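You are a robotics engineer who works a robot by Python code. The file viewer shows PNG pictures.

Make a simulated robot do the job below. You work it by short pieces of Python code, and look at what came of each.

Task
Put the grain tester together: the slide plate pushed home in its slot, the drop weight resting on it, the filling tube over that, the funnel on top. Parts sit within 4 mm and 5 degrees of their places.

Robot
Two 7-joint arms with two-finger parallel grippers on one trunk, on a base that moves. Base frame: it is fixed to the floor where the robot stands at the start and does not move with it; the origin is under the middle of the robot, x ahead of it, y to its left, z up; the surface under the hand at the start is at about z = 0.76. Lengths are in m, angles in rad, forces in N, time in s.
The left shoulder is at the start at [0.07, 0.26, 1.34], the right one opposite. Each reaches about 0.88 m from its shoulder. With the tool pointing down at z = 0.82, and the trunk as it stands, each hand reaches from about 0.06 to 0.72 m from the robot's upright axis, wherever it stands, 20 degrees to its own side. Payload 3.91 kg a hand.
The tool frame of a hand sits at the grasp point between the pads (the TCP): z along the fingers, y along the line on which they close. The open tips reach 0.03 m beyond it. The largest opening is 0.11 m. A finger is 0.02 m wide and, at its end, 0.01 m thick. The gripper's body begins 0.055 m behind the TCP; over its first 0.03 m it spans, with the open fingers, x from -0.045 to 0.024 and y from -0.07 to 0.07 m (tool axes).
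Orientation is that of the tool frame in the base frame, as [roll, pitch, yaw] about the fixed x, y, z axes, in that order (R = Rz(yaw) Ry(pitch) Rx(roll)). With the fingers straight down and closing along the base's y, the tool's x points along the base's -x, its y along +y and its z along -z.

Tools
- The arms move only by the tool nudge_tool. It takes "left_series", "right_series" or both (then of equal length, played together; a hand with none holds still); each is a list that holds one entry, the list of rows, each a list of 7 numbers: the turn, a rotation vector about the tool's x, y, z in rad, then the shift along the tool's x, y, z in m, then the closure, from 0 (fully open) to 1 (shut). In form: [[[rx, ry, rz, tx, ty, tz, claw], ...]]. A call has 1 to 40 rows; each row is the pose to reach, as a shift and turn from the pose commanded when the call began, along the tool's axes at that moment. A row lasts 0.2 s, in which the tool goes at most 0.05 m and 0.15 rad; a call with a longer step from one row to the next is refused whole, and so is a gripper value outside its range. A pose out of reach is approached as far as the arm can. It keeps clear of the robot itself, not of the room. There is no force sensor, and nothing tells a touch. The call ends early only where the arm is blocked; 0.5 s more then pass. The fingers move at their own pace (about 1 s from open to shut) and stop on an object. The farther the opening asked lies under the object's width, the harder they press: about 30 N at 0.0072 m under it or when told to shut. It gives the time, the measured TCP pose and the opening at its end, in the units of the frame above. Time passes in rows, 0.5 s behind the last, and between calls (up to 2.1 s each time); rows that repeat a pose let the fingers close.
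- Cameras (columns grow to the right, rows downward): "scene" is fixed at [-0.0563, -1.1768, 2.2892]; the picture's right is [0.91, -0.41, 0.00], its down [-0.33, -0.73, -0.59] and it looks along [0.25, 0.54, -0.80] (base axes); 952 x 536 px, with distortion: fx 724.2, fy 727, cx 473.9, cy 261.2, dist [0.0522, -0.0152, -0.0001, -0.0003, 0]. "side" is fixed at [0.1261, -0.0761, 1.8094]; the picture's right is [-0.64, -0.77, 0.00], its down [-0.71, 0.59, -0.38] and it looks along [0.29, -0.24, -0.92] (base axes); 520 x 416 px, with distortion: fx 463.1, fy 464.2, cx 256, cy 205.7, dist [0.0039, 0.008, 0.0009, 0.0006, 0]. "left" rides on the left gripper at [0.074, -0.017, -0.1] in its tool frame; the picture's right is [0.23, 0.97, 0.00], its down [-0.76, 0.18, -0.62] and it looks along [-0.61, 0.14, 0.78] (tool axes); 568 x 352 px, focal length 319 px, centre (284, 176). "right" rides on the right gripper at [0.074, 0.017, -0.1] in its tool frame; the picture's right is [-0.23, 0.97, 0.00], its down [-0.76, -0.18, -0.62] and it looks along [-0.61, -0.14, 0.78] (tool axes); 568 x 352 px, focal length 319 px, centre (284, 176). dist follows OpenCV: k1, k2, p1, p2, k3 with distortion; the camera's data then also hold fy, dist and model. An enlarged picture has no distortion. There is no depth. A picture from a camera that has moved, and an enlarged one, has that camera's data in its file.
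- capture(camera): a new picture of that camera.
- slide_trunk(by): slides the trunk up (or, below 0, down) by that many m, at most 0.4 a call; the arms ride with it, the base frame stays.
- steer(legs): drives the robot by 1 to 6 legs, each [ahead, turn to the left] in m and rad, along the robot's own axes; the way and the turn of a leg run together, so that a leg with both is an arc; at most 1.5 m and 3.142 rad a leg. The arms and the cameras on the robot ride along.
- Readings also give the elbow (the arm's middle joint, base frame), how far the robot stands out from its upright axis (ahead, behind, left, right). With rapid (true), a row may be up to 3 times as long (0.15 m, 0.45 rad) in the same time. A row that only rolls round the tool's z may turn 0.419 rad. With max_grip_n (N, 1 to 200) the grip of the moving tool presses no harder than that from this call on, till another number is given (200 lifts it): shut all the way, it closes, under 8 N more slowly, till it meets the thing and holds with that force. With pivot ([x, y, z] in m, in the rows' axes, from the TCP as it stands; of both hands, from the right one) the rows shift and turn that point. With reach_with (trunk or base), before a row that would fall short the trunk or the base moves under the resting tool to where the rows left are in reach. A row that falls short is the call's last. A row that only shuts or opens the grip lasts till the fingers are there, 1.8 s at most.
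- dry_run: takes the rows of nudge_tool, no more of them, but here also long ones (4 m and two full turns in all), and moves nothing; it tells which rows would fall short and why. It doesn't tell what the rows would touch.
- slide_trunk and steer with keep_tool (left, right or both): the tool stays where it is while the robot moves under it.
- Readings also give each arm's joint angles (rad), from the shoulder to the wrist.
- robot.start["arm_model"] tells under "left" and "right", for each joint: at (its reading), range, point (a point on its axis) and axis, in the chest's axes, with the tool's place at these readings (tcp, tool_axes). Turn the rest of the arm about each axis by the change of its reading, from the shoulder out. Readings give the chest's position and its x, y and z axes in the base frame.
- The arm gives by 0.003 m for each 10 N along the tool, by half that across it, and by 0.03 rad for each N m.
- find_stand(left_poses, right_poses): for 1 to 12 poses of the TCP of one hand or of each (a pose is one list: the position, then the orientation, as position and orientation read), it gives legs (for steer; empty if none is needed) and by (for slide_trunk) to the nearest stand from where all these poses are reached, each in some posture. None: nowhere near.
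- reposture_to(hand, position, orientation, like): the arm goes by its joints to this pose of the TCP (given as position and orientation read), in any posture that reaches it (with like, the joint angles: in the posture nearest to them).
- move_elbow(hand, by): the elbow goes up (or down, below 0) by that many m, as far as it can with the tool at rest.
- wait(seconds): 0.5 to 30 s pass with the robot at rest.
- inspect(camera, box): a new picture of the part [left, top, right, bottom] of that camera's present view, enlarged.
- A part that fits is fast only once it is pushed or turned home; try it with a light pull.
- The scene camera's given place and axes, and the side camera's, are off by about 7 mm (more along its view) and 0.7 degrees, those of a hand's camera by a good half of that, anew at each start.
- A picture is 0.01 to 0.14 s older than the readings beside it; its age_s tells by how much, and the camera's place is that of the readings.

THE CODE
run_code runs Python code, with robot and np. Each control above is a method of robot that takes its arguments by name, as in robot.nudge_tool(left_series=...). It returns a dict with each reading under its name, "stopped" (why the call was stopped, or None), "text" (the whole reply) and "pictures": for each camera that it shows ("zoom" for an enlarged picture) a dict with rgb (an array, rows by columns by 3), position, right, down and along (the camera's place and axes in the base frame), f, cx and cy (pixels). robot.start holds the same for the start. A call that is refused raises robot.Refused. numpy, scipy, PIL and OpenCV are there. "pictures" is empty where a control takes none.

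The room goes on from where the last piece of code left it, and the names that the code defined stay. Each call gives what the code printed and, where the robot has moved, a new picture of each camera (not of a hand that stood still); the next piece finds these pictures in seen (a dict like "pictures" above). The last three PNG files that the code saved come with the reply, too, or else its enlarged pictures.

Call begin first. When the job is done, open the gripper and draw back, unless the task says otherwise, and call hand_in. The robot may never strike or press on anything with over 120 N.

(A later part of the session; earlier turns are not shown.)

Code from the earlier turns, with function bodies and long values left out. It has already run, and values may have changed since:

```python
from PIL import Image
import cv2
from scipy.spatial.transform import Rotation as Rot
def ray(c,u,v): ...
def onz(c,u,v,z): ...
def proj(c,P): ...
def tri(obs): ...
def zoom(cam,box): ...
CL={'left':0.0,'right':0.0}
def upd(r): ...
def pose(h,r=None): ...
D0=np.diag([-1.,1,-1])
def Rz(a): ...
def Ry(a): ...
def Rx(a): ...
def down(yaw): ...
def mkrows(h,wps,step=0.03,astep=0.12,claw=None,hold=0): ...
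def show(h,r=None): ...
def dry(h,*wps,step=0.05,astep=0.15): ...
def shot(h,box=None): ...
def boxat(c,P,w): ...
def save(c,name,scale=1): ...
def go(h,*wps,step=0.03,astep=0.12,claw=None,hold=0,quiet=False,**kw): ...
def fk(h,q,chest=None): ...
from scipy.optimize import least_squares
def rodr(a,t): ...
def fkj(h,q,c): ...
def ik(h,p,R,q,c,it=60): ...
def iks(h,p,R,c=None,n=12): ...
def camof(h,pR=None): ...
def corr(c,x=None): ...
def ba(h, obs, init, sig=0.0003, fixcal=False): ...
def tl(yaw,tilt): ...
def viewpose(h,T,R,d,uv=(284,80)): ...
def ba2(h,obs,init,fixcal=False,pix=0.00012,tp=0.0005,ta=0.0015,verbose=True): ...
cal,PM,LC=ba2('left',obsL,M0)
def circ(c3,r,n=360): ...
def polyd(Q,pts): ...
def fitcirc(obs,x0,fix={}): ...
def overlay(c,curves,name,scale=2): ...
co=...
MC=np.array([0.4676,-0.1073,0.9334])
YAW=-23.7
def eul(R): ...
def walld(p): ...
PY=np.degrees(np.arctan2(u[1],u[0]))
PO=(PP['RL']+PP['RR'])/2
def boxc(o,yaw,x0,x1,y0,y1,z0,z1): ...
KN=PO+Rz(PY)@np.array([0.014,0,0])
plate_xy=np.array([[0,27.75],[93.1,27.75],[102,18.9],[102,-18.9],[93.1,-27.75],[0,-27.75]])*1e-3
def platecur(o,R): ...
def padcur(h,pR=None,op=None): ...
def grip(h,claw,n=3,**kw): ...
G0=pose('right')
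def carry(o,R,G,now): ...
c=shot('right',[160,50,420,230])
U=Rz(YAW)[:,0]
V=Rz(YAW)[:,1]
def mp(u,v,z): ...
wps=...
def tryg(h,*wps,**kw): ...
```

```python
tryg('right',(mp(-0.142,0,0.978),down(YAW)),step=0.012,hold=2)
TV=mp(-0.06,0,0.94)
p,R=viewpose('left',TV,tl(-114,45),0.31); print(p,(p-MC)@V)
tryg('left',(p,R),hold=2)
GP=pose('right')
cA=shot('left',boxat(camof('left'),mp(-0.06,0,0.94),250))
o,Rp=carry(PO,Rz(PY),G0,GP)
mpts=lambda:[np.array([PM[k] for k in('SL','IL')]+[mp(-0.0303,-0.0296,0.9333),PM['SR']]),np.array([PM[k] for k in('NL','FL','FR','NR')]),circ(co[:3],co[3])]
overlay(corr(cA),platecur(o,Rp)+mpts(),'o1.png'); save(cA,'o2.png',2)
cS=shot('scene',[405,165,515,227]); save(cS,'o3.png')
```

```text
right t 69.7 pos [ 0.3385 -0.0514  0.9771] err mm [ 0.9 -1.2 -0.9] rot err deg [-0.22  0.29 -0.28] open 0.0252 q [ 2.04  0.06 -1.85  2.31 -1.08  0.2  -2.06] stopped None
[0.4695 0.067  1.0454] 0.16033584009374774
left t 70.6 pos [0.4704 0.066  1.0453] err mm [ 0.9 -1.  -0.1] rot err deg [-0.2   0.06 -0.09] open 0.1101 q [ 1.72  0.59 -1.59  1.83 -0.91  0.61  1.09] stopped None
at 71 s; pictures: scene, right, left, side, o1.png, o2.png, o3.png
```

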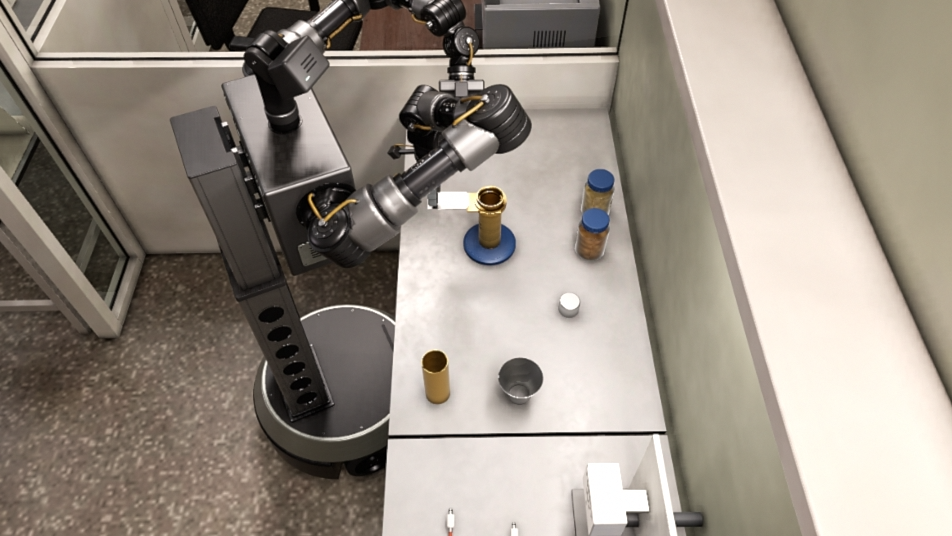

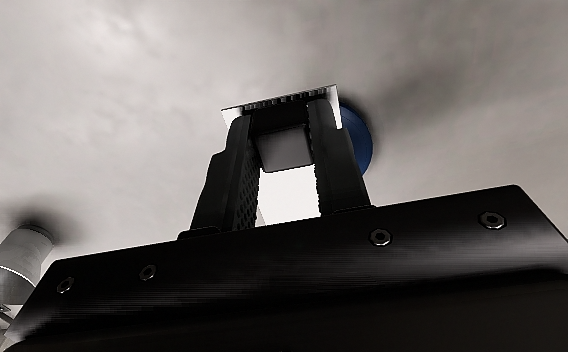

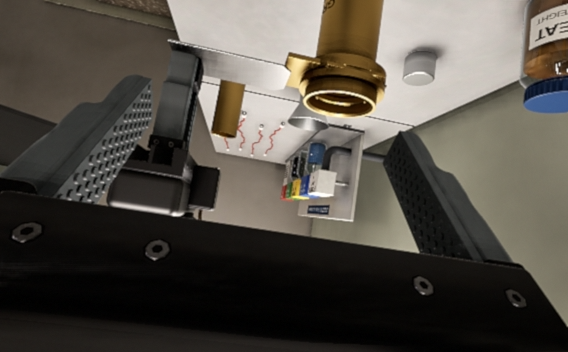

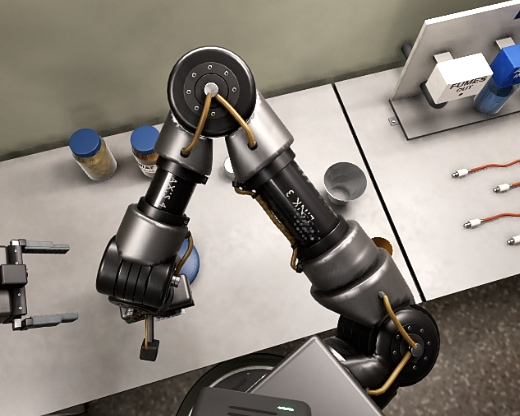

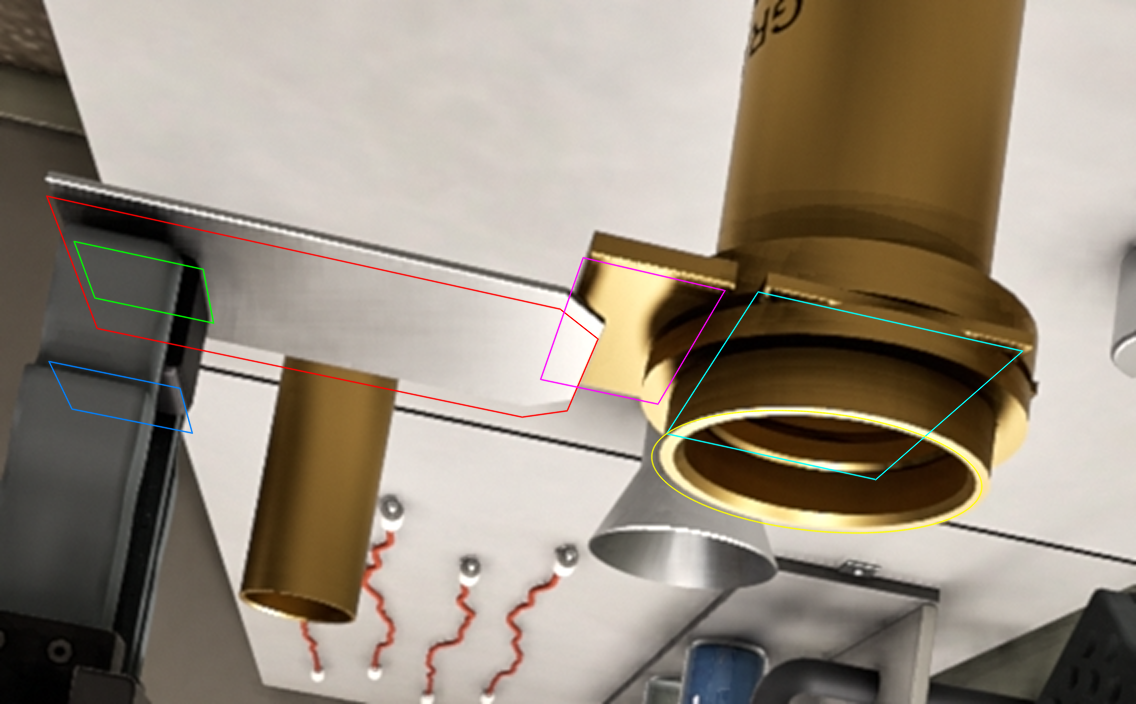

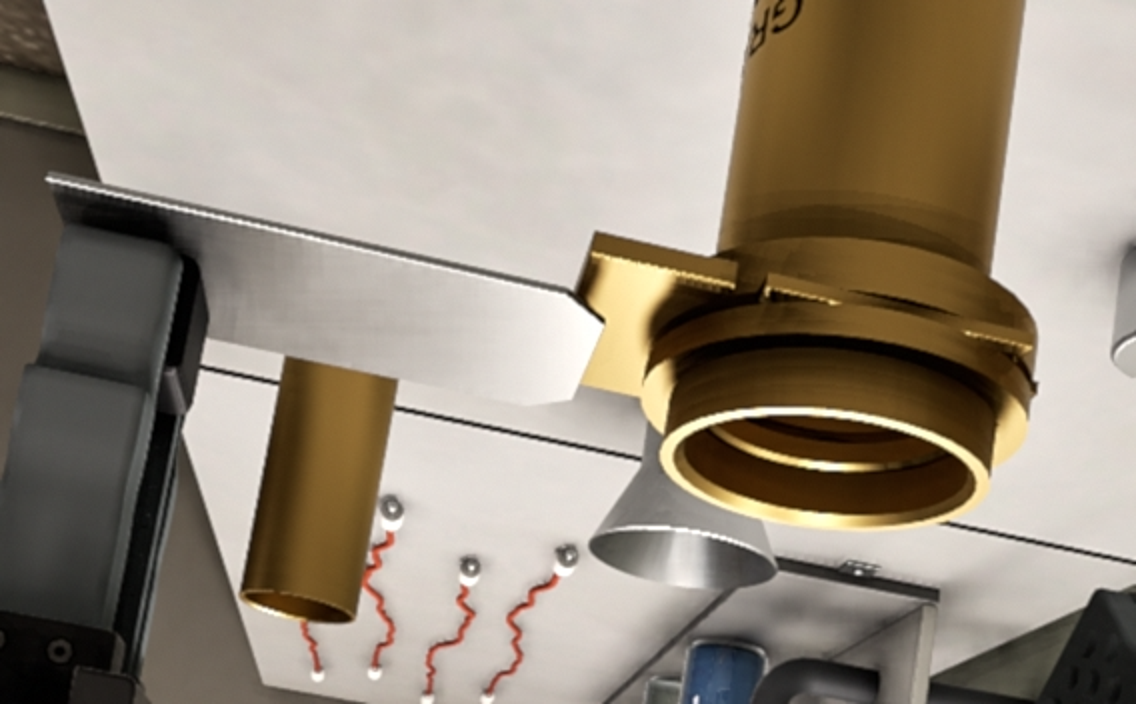

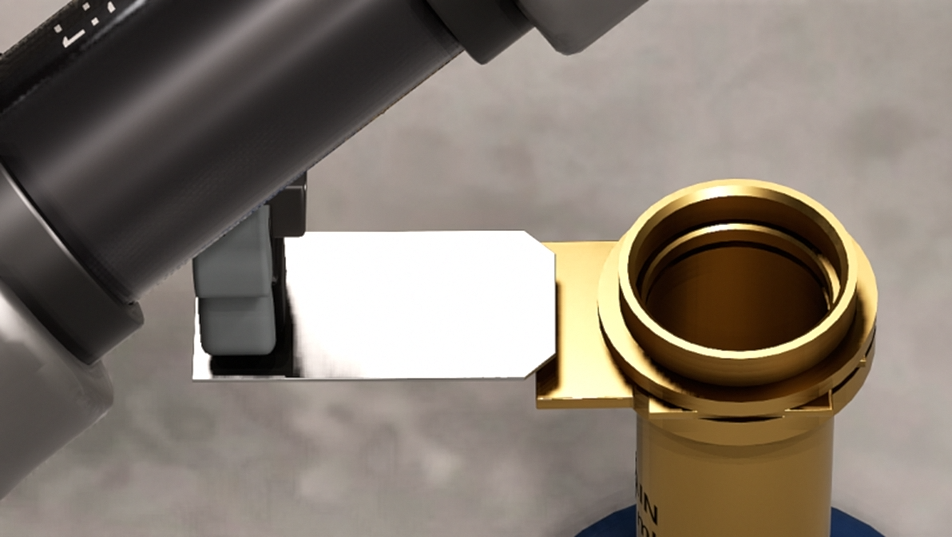

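```python
MP={'SL':mp(-0.0577,0.0297,0.9333),'SR':mp(-0.0577,-0.0297,0.9333),'IL':mp(-0.0303,0.0297,0.9333),'SLb':mp(-0.0577,0.0297,0.929),
'NL':mp(-0.0259,0.0379,0.9365),'NR':mp(-0.0259,-0.0379,0.9365),'FL':mp(0.0259,0.0379,0.9365),'FR':mp(0.0259,-0.0379,0.9365),'NLb':mp(-0.0259,0.0379,0.9338)}
RIM=circ([MC[0],MC[1],0.9543],0.0341)
def adj(c,x):
    d=dict(c); Q=Rot.from_rotvec(x[3:]).as_matrix(); d['position']=c['position']+x[:3]
    for a in('right','down','along'): d[a]=Q@np.array(c[a])
    return d
def reg(c,pts,rim,s,tp=0.0008,ta=0.002,pix=1.0):
    def f(x):
        d=adj(c,x); res=[x[:3]/tp,x[3:]/ta]
        if pts: res.append(((proj(d,np.array([MP[k] for k in pts]))*s-np.array(list(pts.values())))/pix).ravel())
        if rim: res.append(polyd(proj(d,RIM)*s,np.array(rim,float))/pix)
        return np.concatenate(res)
    r=least_squares(f,np.zeros(6),x_scale=1e-3); print('reg',r.x[:3]*1e3,np.degrees(r.x[3:]),'rms',np.sqrt(np.mean(r.fun[6:]**2))); return adj(c,r.x),r.x
PL=dict(zip(['RL','AL','TL','TR','AR','RR'],np.c_[plate_xy,np.zeros(6)]))
def fitplate(obs,o,R):
    def f(x):
        Q=Rot.from_rotvec(x[3:]).as_matrix()@R
        return np.concatenate([x[:3]/0.01,x[3:]/0.03]+[(proj(c,np.array([PL[k] for k in pts])@Q.T+o+x[:3])*s-np.array(list(pts.values()))).ravel() for c,pts,s in obs])
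    r=least_squares(f,np.zeros(6),x_scale=1e-3); Q=Rot.from_rotvec(r.x[3:]).as_matrix()@R; o=o+r.x[:3]
    print('rms',np.sqrt(np.mean(r.fun[6:]**2)),'shift',r.x[:3]*1e3,'rpy in slot frame',Rot.from_matrix(Rz(-YAW)@Q).as_euler('xyz',degrees=True))
    for k in PL: print(k,np.round(Rz(-YAW)@(Q@PL[k]+o-MC)*1e3,2))
    return o,Q
cAr,xA=reg(corr(cA),dict(SL=(592,251),IL=(735,288),NL=(767,292),FL=(1031,348),SLb=(596,232),NLb=(769,274)),[(659,452),(990,488),(800,407),(850,529)],2)
cSr,xS=reg(cS,dict(SR=(537,398),NR=(649,413),FR=(832,408)),[(618,268),(857,268),(737,179),(737,358)],1,0.007,0.012)
o1,R1=fitplate([(cAr,dict(RL=(47,180),AL=(567,293),TL=(603,325),TR=(573,399),AR=(528,405)),2),(cSr,dict(RR=(192,378),AR=(526,377),TR=(556,354),TL=(555,254),AL=(524,231)),1)],o,Rp)
overlay(cAr,platecur(o1,R1)+mpts(),'o1.png');overlay(cSr,platecur(o1,R1)+mpts(),'o2.png',1.5)
```

```text
reg [-1.1073  0.2225  0.3795] [-0.0652  0.1214 -0.0388] rms 1.3589422390689794
reg [-1.1309 -1.0896  2.0018] [ 0.3157  0.2728 -0.1075] rms 0.5999845725205113
rms 1.6652104546306161 shift [-0.649   0.8918 -1.431 ] rpy in slot frame [-0.7188  0.4299 -0.3267]
RL [-154.21   27.84    8.15]
AL [-61.11  27.3    7.45]
TL [-52.26  18.4    7.49]
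TR [-52.47 -19.39   7.97]
AR [-61.42 -28.19   8.14]
RR [-154.52  -27.66    8.84]
at 71 s; pictures: o1.png, o2.png
```

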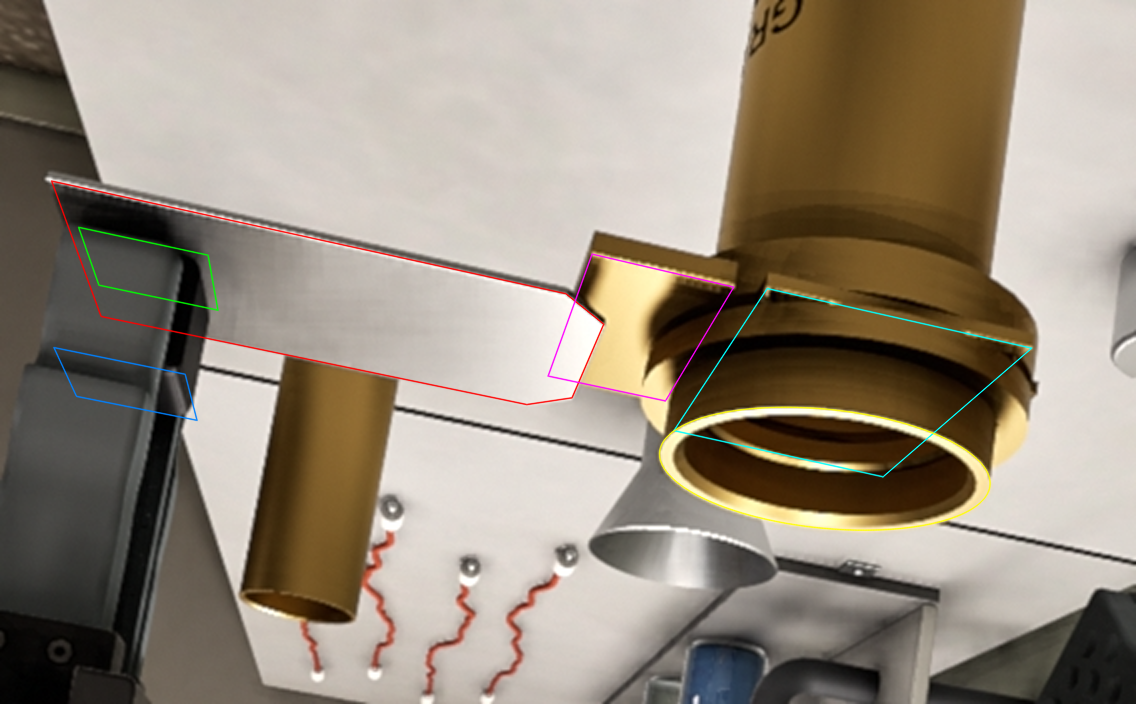

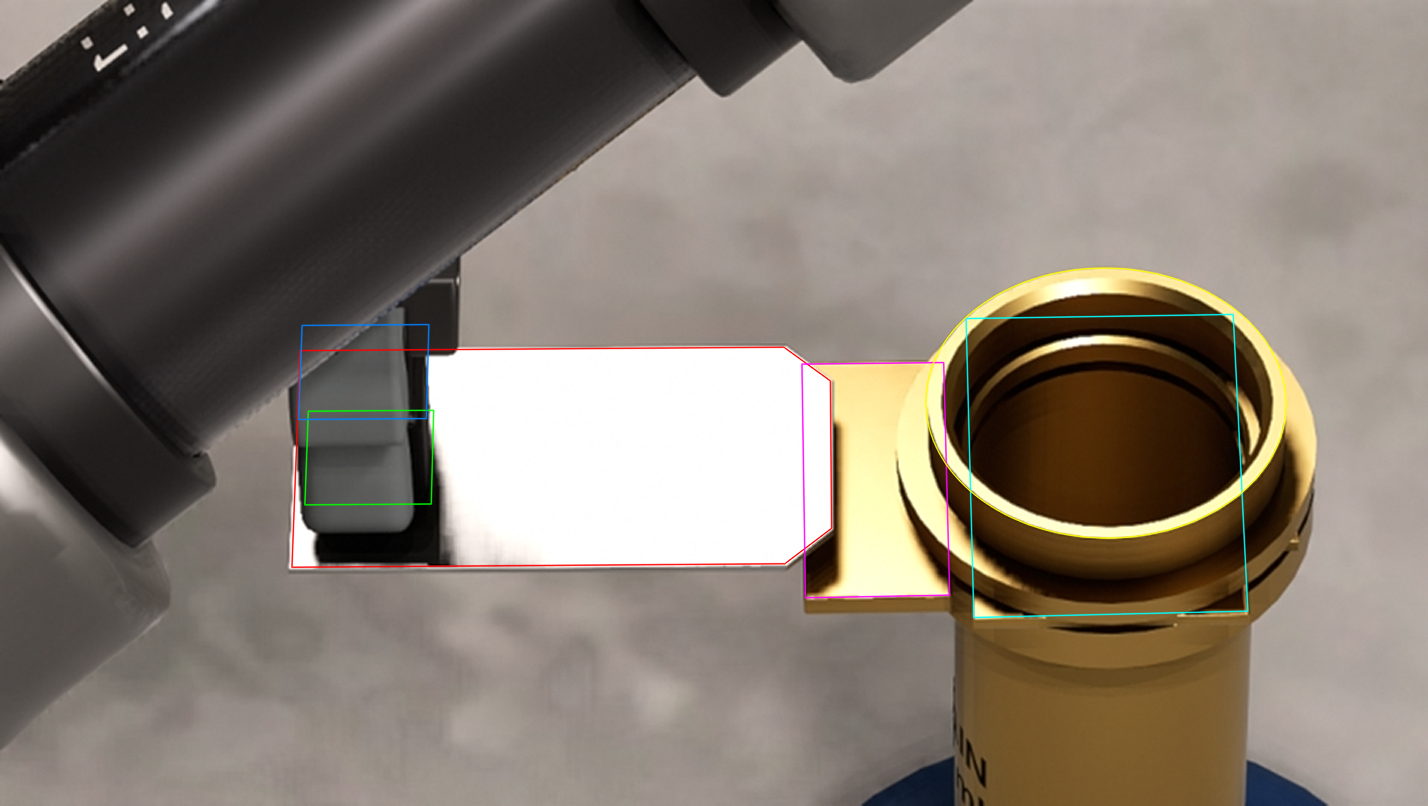

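```python
pb,e=tri([(LC[3],803/2,215/2),(LC[2],822/2,120/2),(LC[1],283/2,131/2)]); print('stop corner',Rz(-YAW)@(pb-MC),e)
pb,e=tri([(LC[3],803/2,215/2),(LC[7],1004/2,538/2)]); print('stop corner',Rz(-YAW)@(pb-MC),e)
RI=Rz(YAW+0.3)@Rx(0.45)@D0
go('right',(mp(-0.136,-0.0002,0.974),RI),(mp(-0.135,-0.0002,0.9718),RI),step=0.002,hold=2)
boxL=boxat(camof('left'),mp(-0.04,0,0.936),130)
def look(tag='',bl=None,bs=[405,165,515,227]):
    global cA,cS,cAr,cSr
    cA=shot('left',bl or boxL); cS=shot('scene',bs)
    save(cA,'o1.png',2); save(cS,'o2.png')
look()
```

```text
stop corner [0.0367 0.0087 0.0307] [0.0189, 0.0212, 0.0032]
stop corner [0.0356 0.0204 0.0033] [0.0, 0.0]
right t 72.3 pos [ 0.3443 -0.0537  0.9715] err mm [ 0.4 -0.5 -0.3] rot err deg [-0.23  0.23 -0.12] open 0.0252 q [ 2.03  0.07 -1.86  2.3  -1.08  0.18 -2.1 ] stopped None
at 72 s; pictures: scene, right, side, o1.png, o2.png
```

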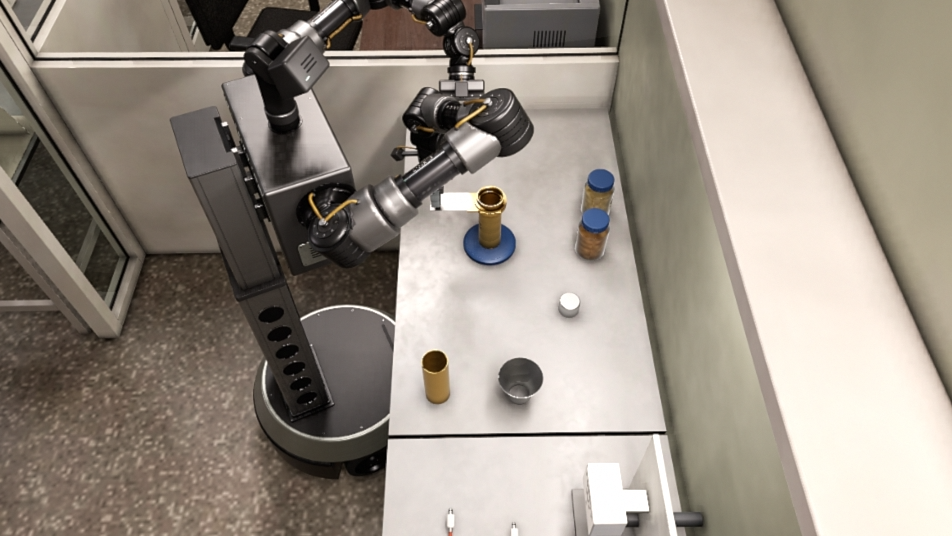

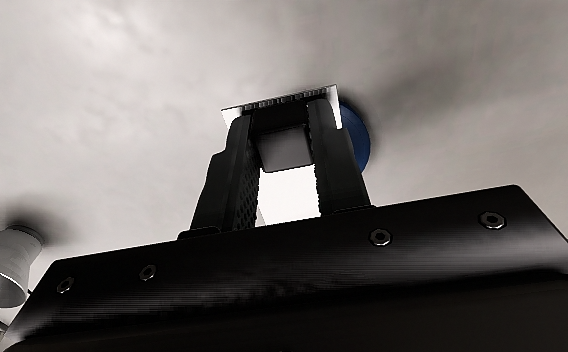

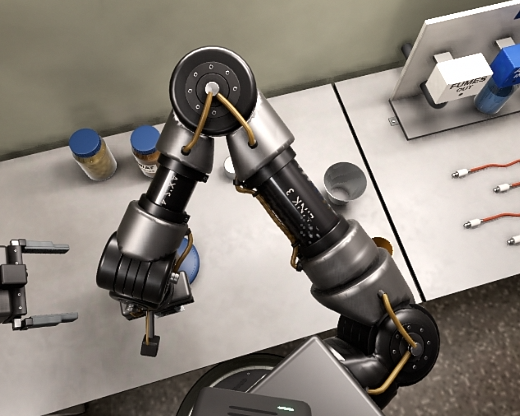

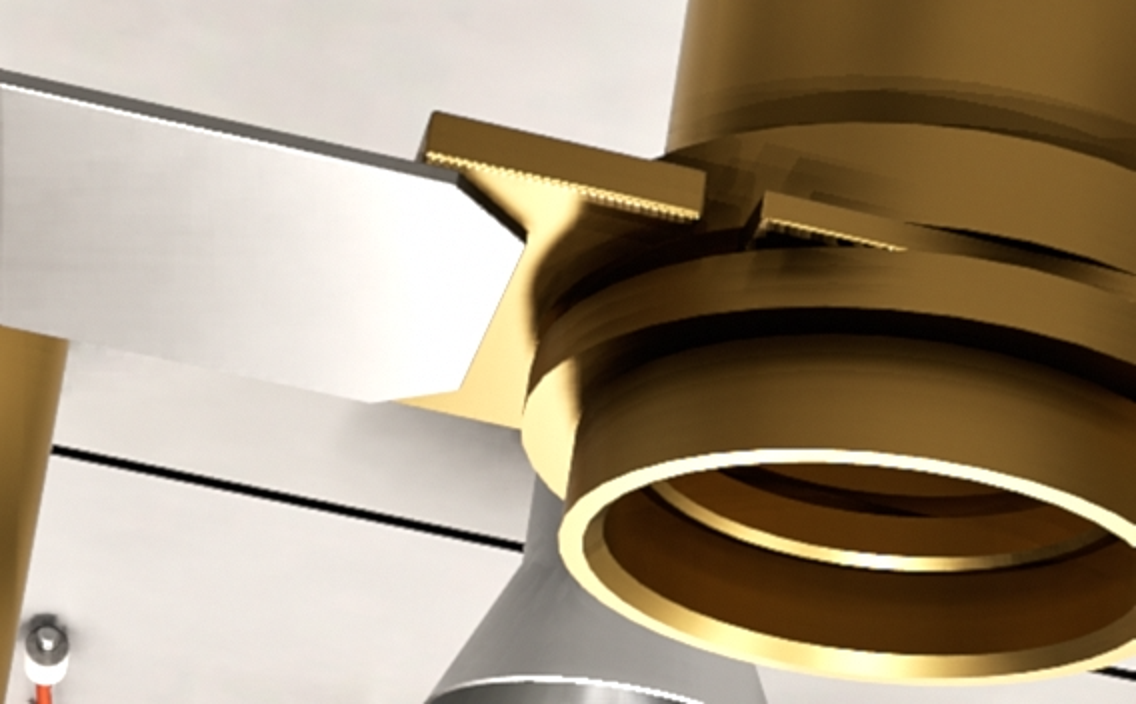

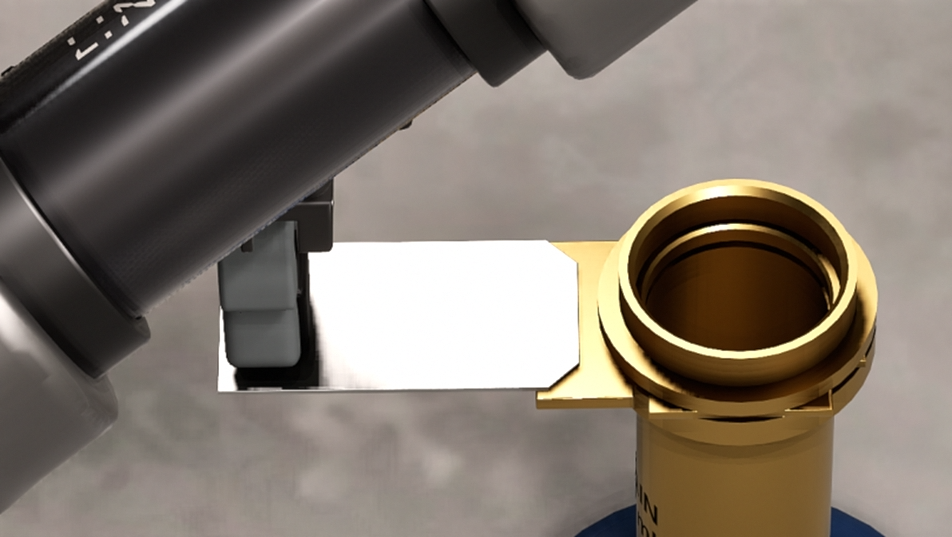

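```python
cAr,xA=reg(corr(cA),dict(SL=(425,158),IL=(699,219),NL=(761,220),SLb=(435,111),NLb=(765,191)),[(558,535),(800,449),(940,686),(1050,481)],2,pix=2)
cSr=adj(cS,xS)
o2,R2=carry(o1,R1,GP,pose('right'))
o2,R2=fitplate([(cAr,dict(AL=(457,184),TL=(525,246),TR=(458,389),AR=(372,403)),2),(cSr,dict(RR=(217,389),AR=(549,387),TR=(579,364),TL=(578,263),AL=(546,240)),1)],o2,R2)
overlay(cAr,platecur(o2,R2)+mpts(),'o1.png')
```

```text
reg [-1.0396 -0.3497  0.6028] [-0.0144 -0.0274 -0.1325] rms 1.019534348723474
rms 1.2155577304543383 shift [ 0.943   0.7123 -0.2516] rpy in slot frame [-0.2156  0.3779 -0.2334]
RL [-147.38   28.96    2.33]
AL [-54.28  28.58   1.72]
TL [-45.42  19.7    1.69]
TR [-45.57 -18.1    1.83]
AR [-54.51 -26.92   1.92]
RR [-147.6   -26.54    2.54]
at 72 s; pictures: o1.png
```

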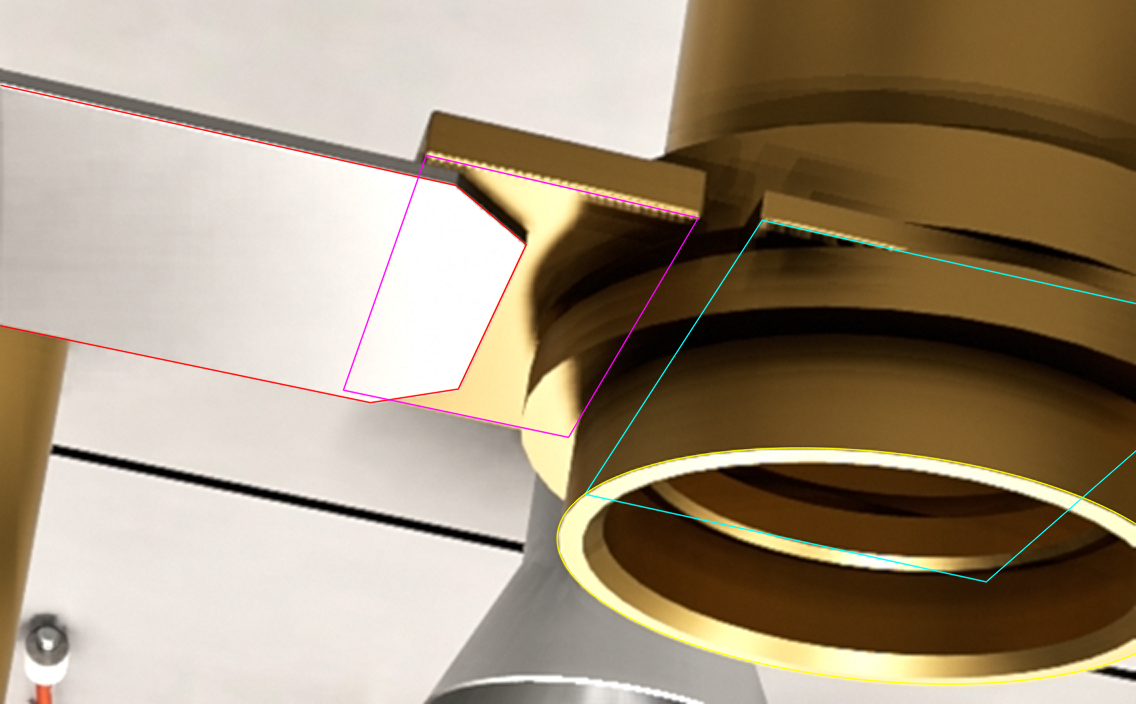

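```python
RI=Rz(YAW+0.45)@Rx(0.5)@D0
go('right',(mp(-0.133,-0.0009,0.9715),RI),(mp(-0.123,-0.0009,0.9715),RI),step=0.002,hold=1)
look()
```

```text
right t 74.2 pos [ 0.3506 -0.0551  0.9719] err mm [-4.   3.6  0.4] rot err deg [-0.17  0.64 -0.27] open 0.0252 q [ 2.02  0.09 -1.87  2.28 -1.08  0.19 -2.14] stopped None
at 74 s; pictures: scene, right, side, o1.png, o2.png
```

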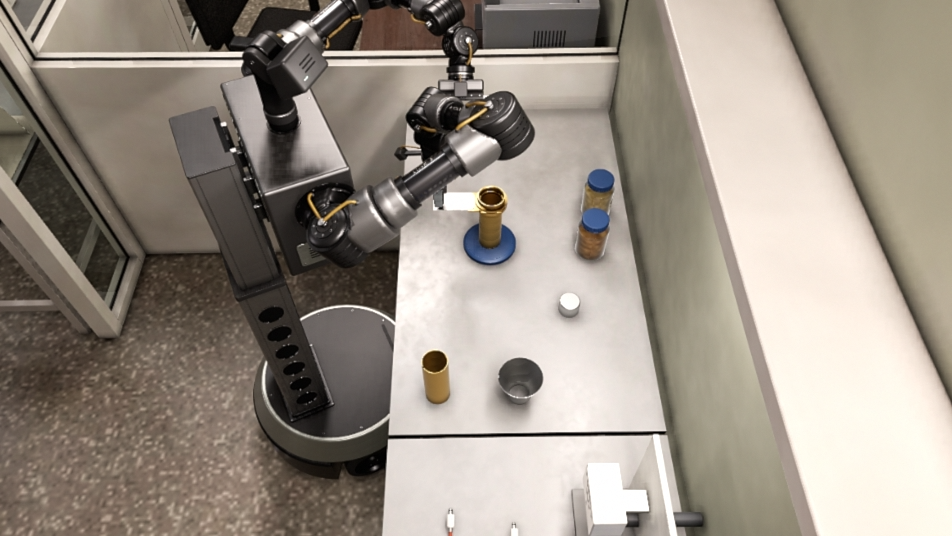

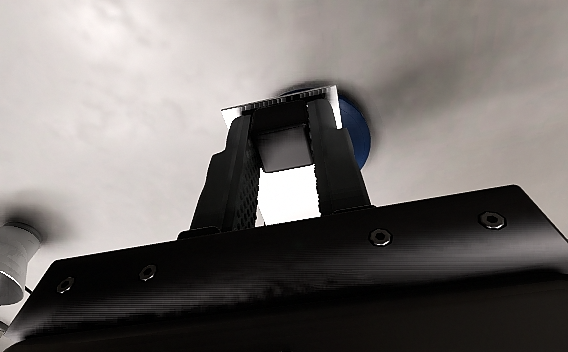

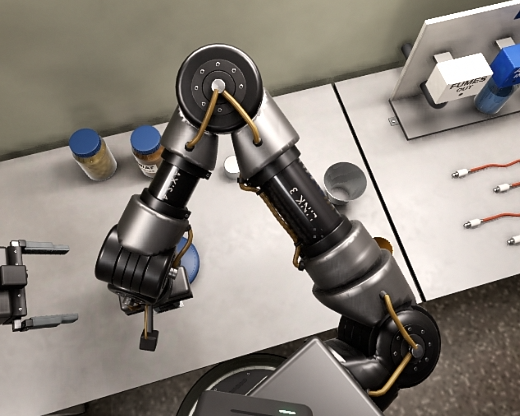

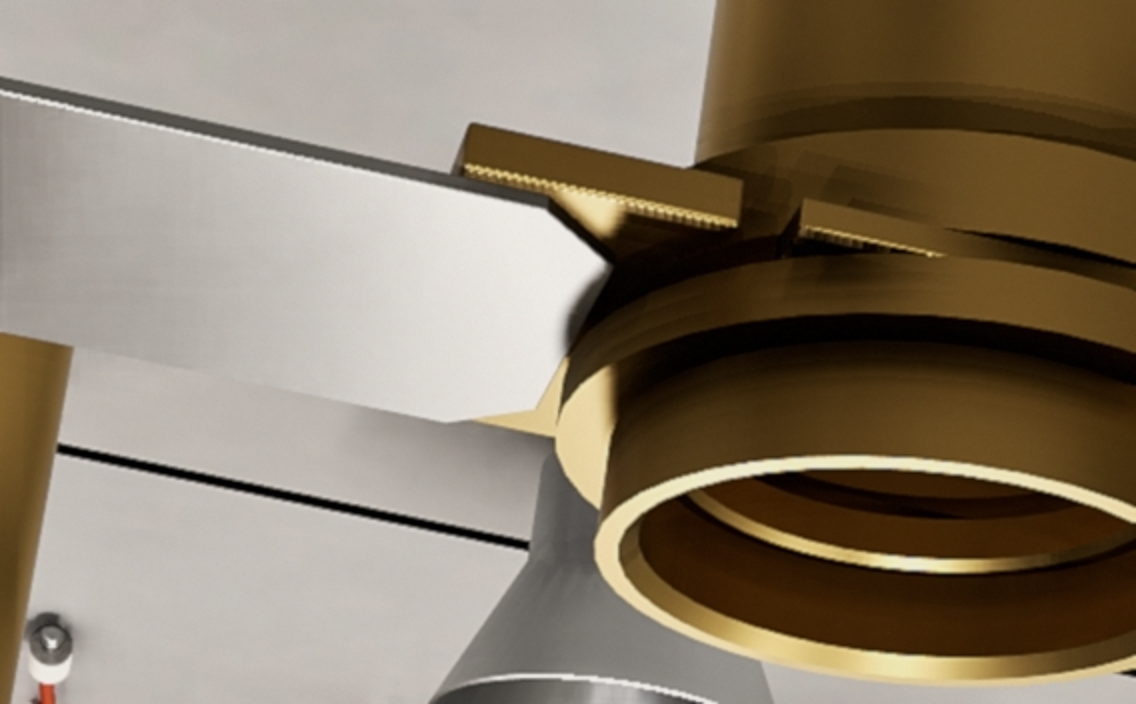

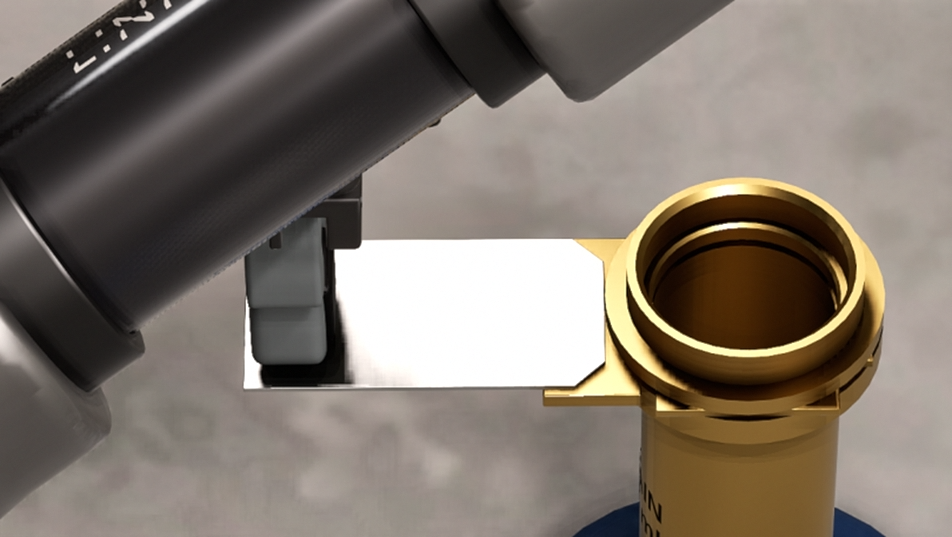

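```python
go('right',(mp(-0.136,-0.0009,0.9715),RI),step=0.0012,hold=2)
look()
```

```text
right t 76.9 pos [ 0.3437 -0.0526  0.9707] err mm [ 1.   0.9 -0.8] rot err deg [-0.21  0.4  -0.16] open 0.0252 q [ 2.02  0.07 -1.86  2.3  -1.08  0.18 -2.1 ] stopped None
at 77 s; pictures: scene, right, side, o1.png, o2.png
```

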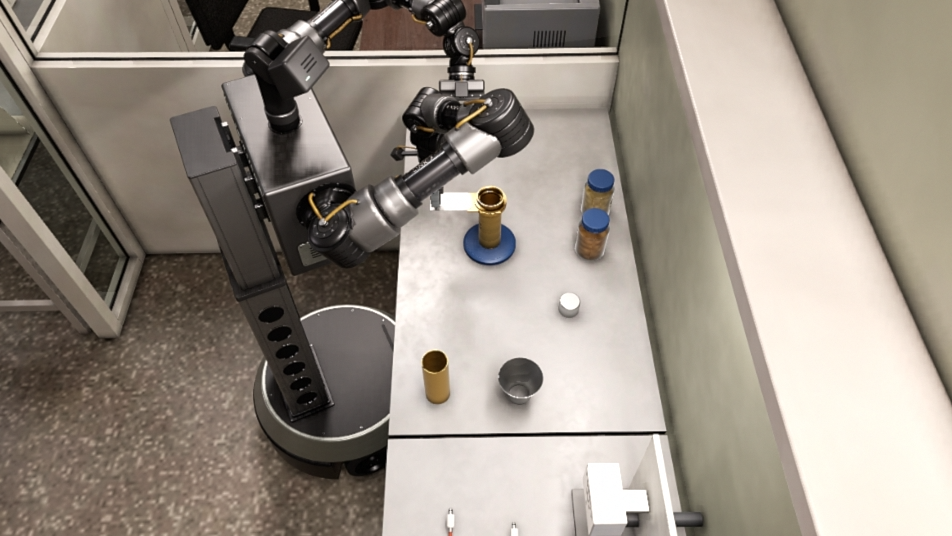

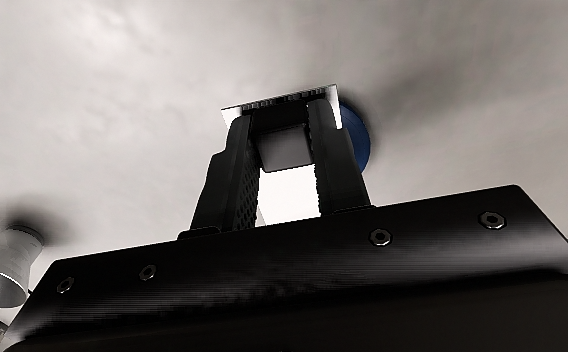

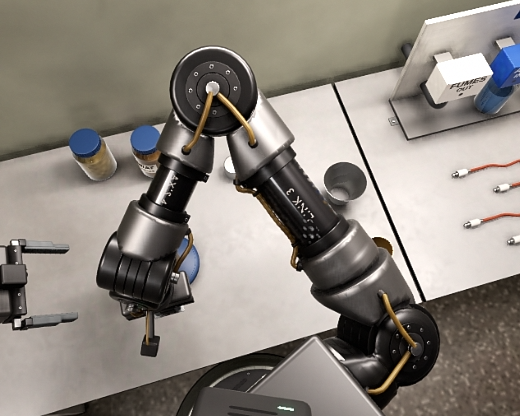

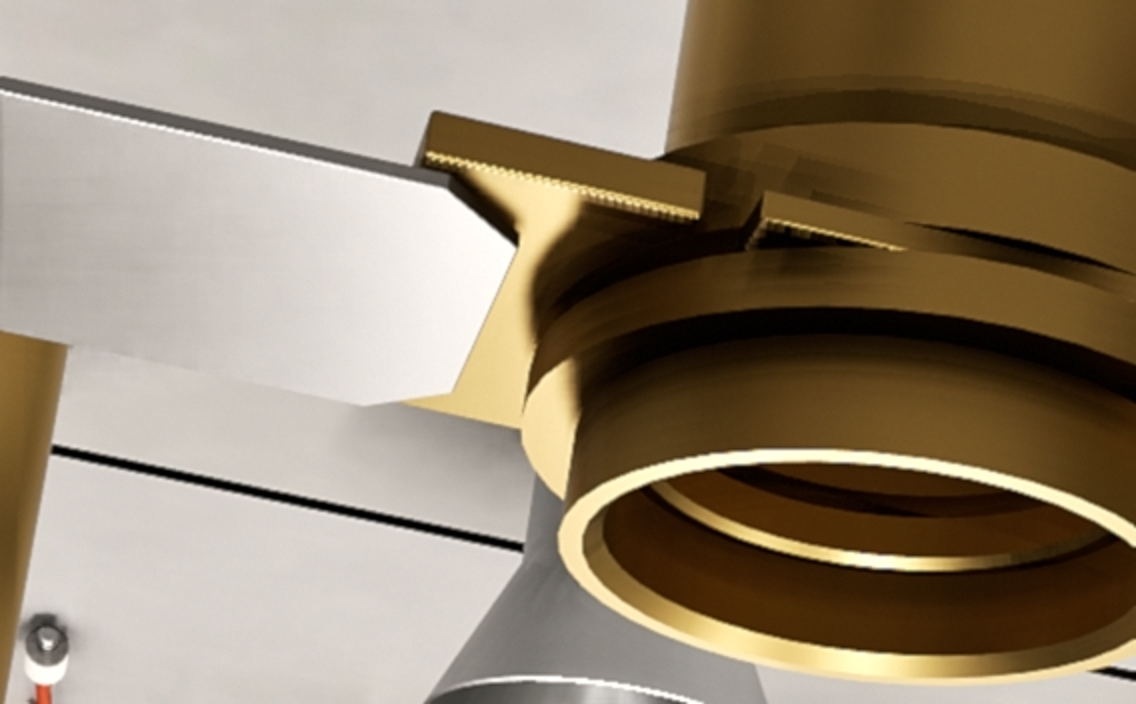

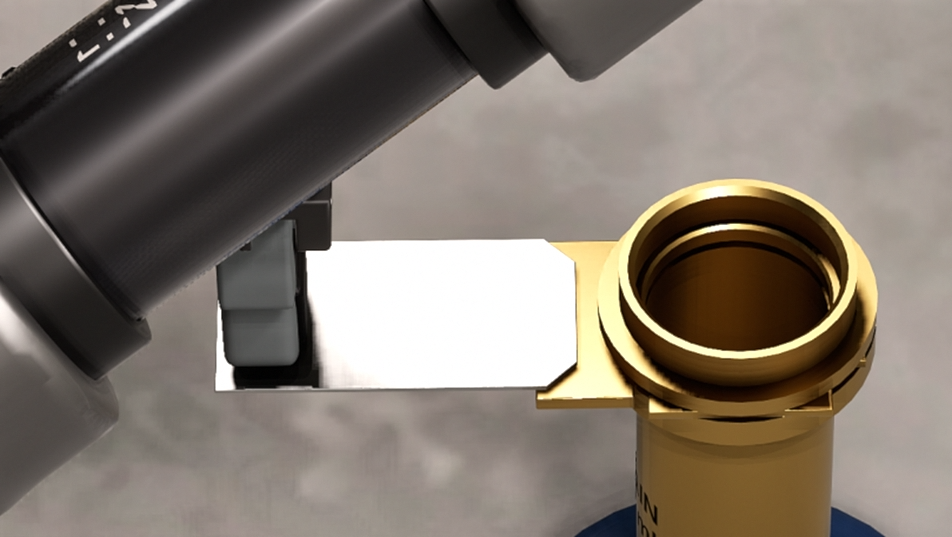

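```python
TV=mp(-0.04,0,0.935)
R=tl(YAW-90,60)
# pixel on the centre column whose ray is level
c0=camof('left',(np.zeros(3),R)); 
pp=proj(c0,c0['position']-V*1.0)[0]; print(pp)
p,R=viewpose('left',TV,R,0.26,uv=pp); print(p,Rz(-YAW)@(p-MC))
tryg('left',(p+np.array([0,0,0.03])+V*0.02,R),(p,R),step=0.02,hold=2)
print(Rz(-YAW)@(corr(shot('left'))['position']-MC))
boxL=boxat(camof('left'),mp(-0.045,0,0.935),95)
look()
```

```text
[247.0064 124.7989]
[0.5016 0.0272 0.948 ] [-0.023   0.1369  0.0146]
left t 78.8 pos [0.5036 0.0279 0.9479] err mm [ 2.   0.7 -0.1] rot err deg [0.28 0.18 0.09] open 0.1101 q [ 1.43  0.5  -1.61  1.57 -0.73  0.67  0.88] stopped None
[-0.0361  0.2603  0.0031]
at 79 s; pictures: scene, left, side, o1.png, o2.png
```

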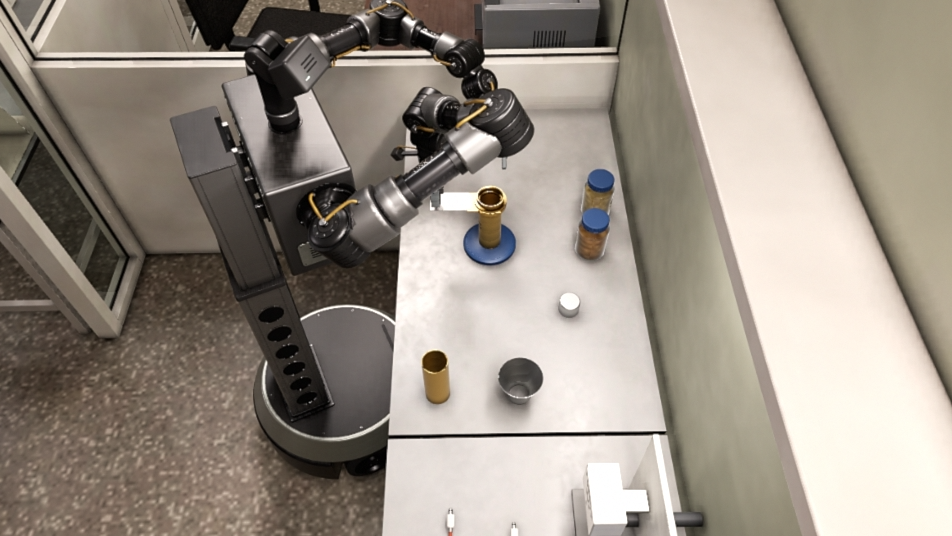

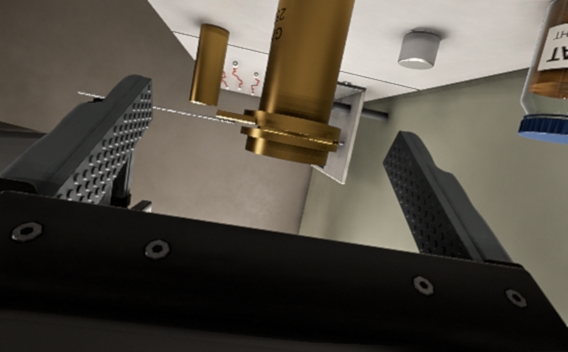

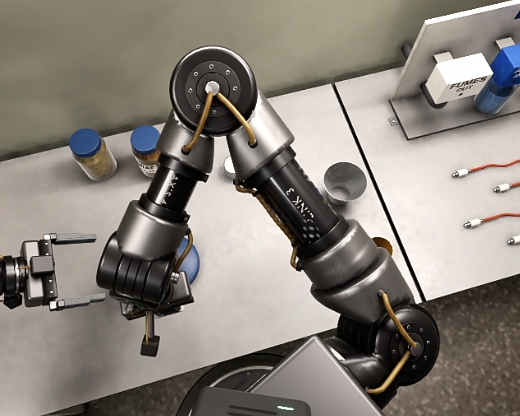

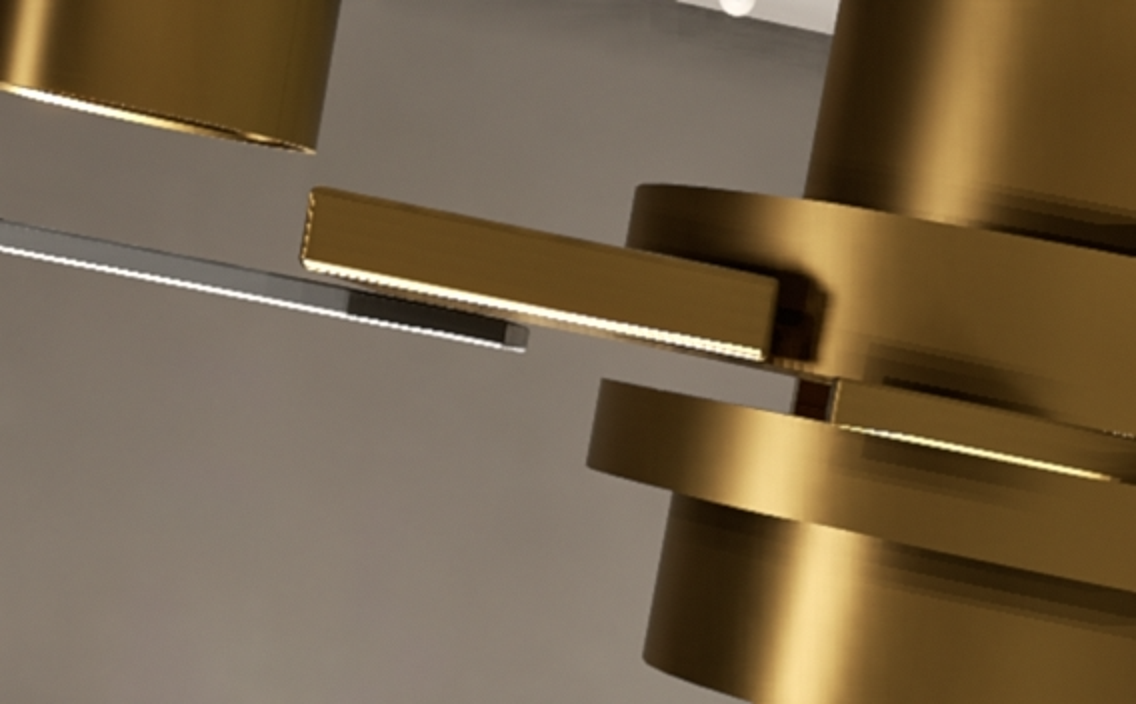

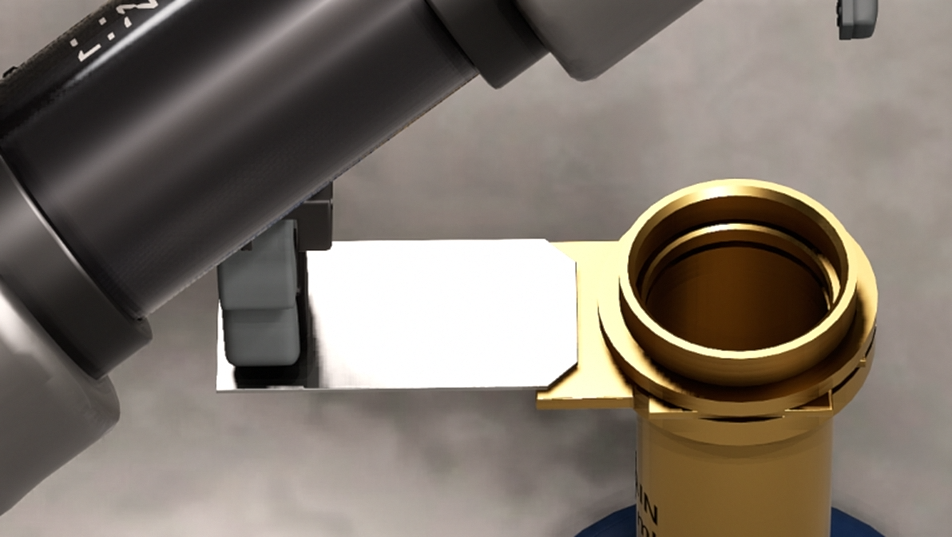

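```python
def rect(c,u0,u1,z0,z1,v=0,ppm=40,name='o1.png',zl=()):
    us=np.arange(u0,u1,1/ppm)*1e-3; zs=np.arange(z1,z0,-1/ppm)*1e-3
    Ug,Zg=np.meshgrid(us,zs)
    P=MC+Ug.reshape(-1,1)*U+v*1e-3*V+Zg.reshape(-1,1)*np.array([0,0,1])
    q=proj(c,P)-0.5
    im=cv2.remap(np.ascontiguousarray(c['rgb']).astype(np.uint8),q[:,0].reshape(Ug.shape).astype(np.float32),q[:,1].reshape(Ug.shape).astype(np.float32),cv2.INTER_CUBIC)
    for z in range(int(np.ceil(z0)),int(z1)+1):
        y=int((z1-z)*ppm); cv2.line(im,(0,y),(14 if z%5 else 28,y),(0,255,0),1); cv2.line(im,(im.shape[1]-14,y),(im.shape[1],y),(0,255,0),1)
        if z%5==0: cv2.putText(im,str(z),(30,y+4),0,0.4,(0,255,0),1)
    for u in range(int(np.ceil(u0)),int(u1)+1):
        x=int((u-u0)*ppm); cv2.line(im,(x,0),(x,8 if u%5 else 18),(0,255,0),1)
        if u%10==0: cv2.putText(im,str(u),(x-10,32),0,0.4,(0,255,0),1)
    if name: Image.fromarray(im).save(name)
    return im
cE=corr(cA)
im=rect(cE,-62,-22,-7,11,ppm=30)
```

```text
at 79 s; pictures: o1.png
```

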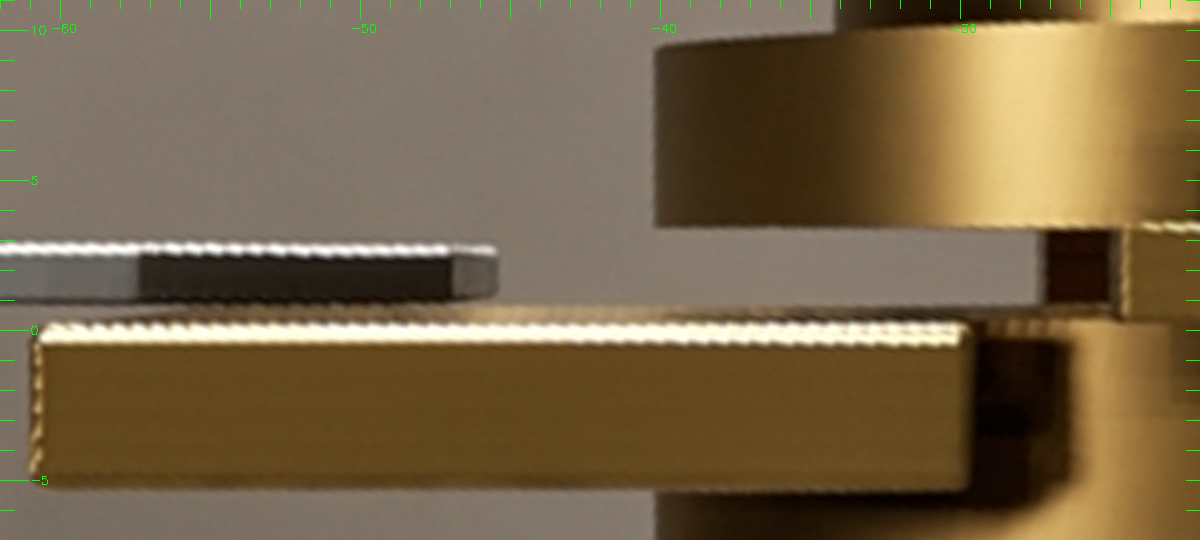

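```python
def edge(u0=-62,u1=-22):
    global cA
    cA=shot('left',boxL); d=dict(cE); d['rgb']=cA['rgb']; return rect(d,u0,u1,-4,8,ppm=30,name=None)
ims=[]
go('right',(mp(-0.132,-0.0009,0.9715),RI),step=0.001,hold=1); ims.append(edge())
Image.fromarray(np.vstack(ims)).save('o1.png')
```

```text
right t 80.1 pos [ 0.3451 -0.0551  0.9703] err mm [-1.3 -0.  -1.2] rot err deg [-0.23  0.35 -0.16] open 0.0252 q [ 2.03  0.07 -1.88  2.29 -1.07  0.17 -2.11] stopped None
at 80 s; pictures: scene, right, side, o1.png
```

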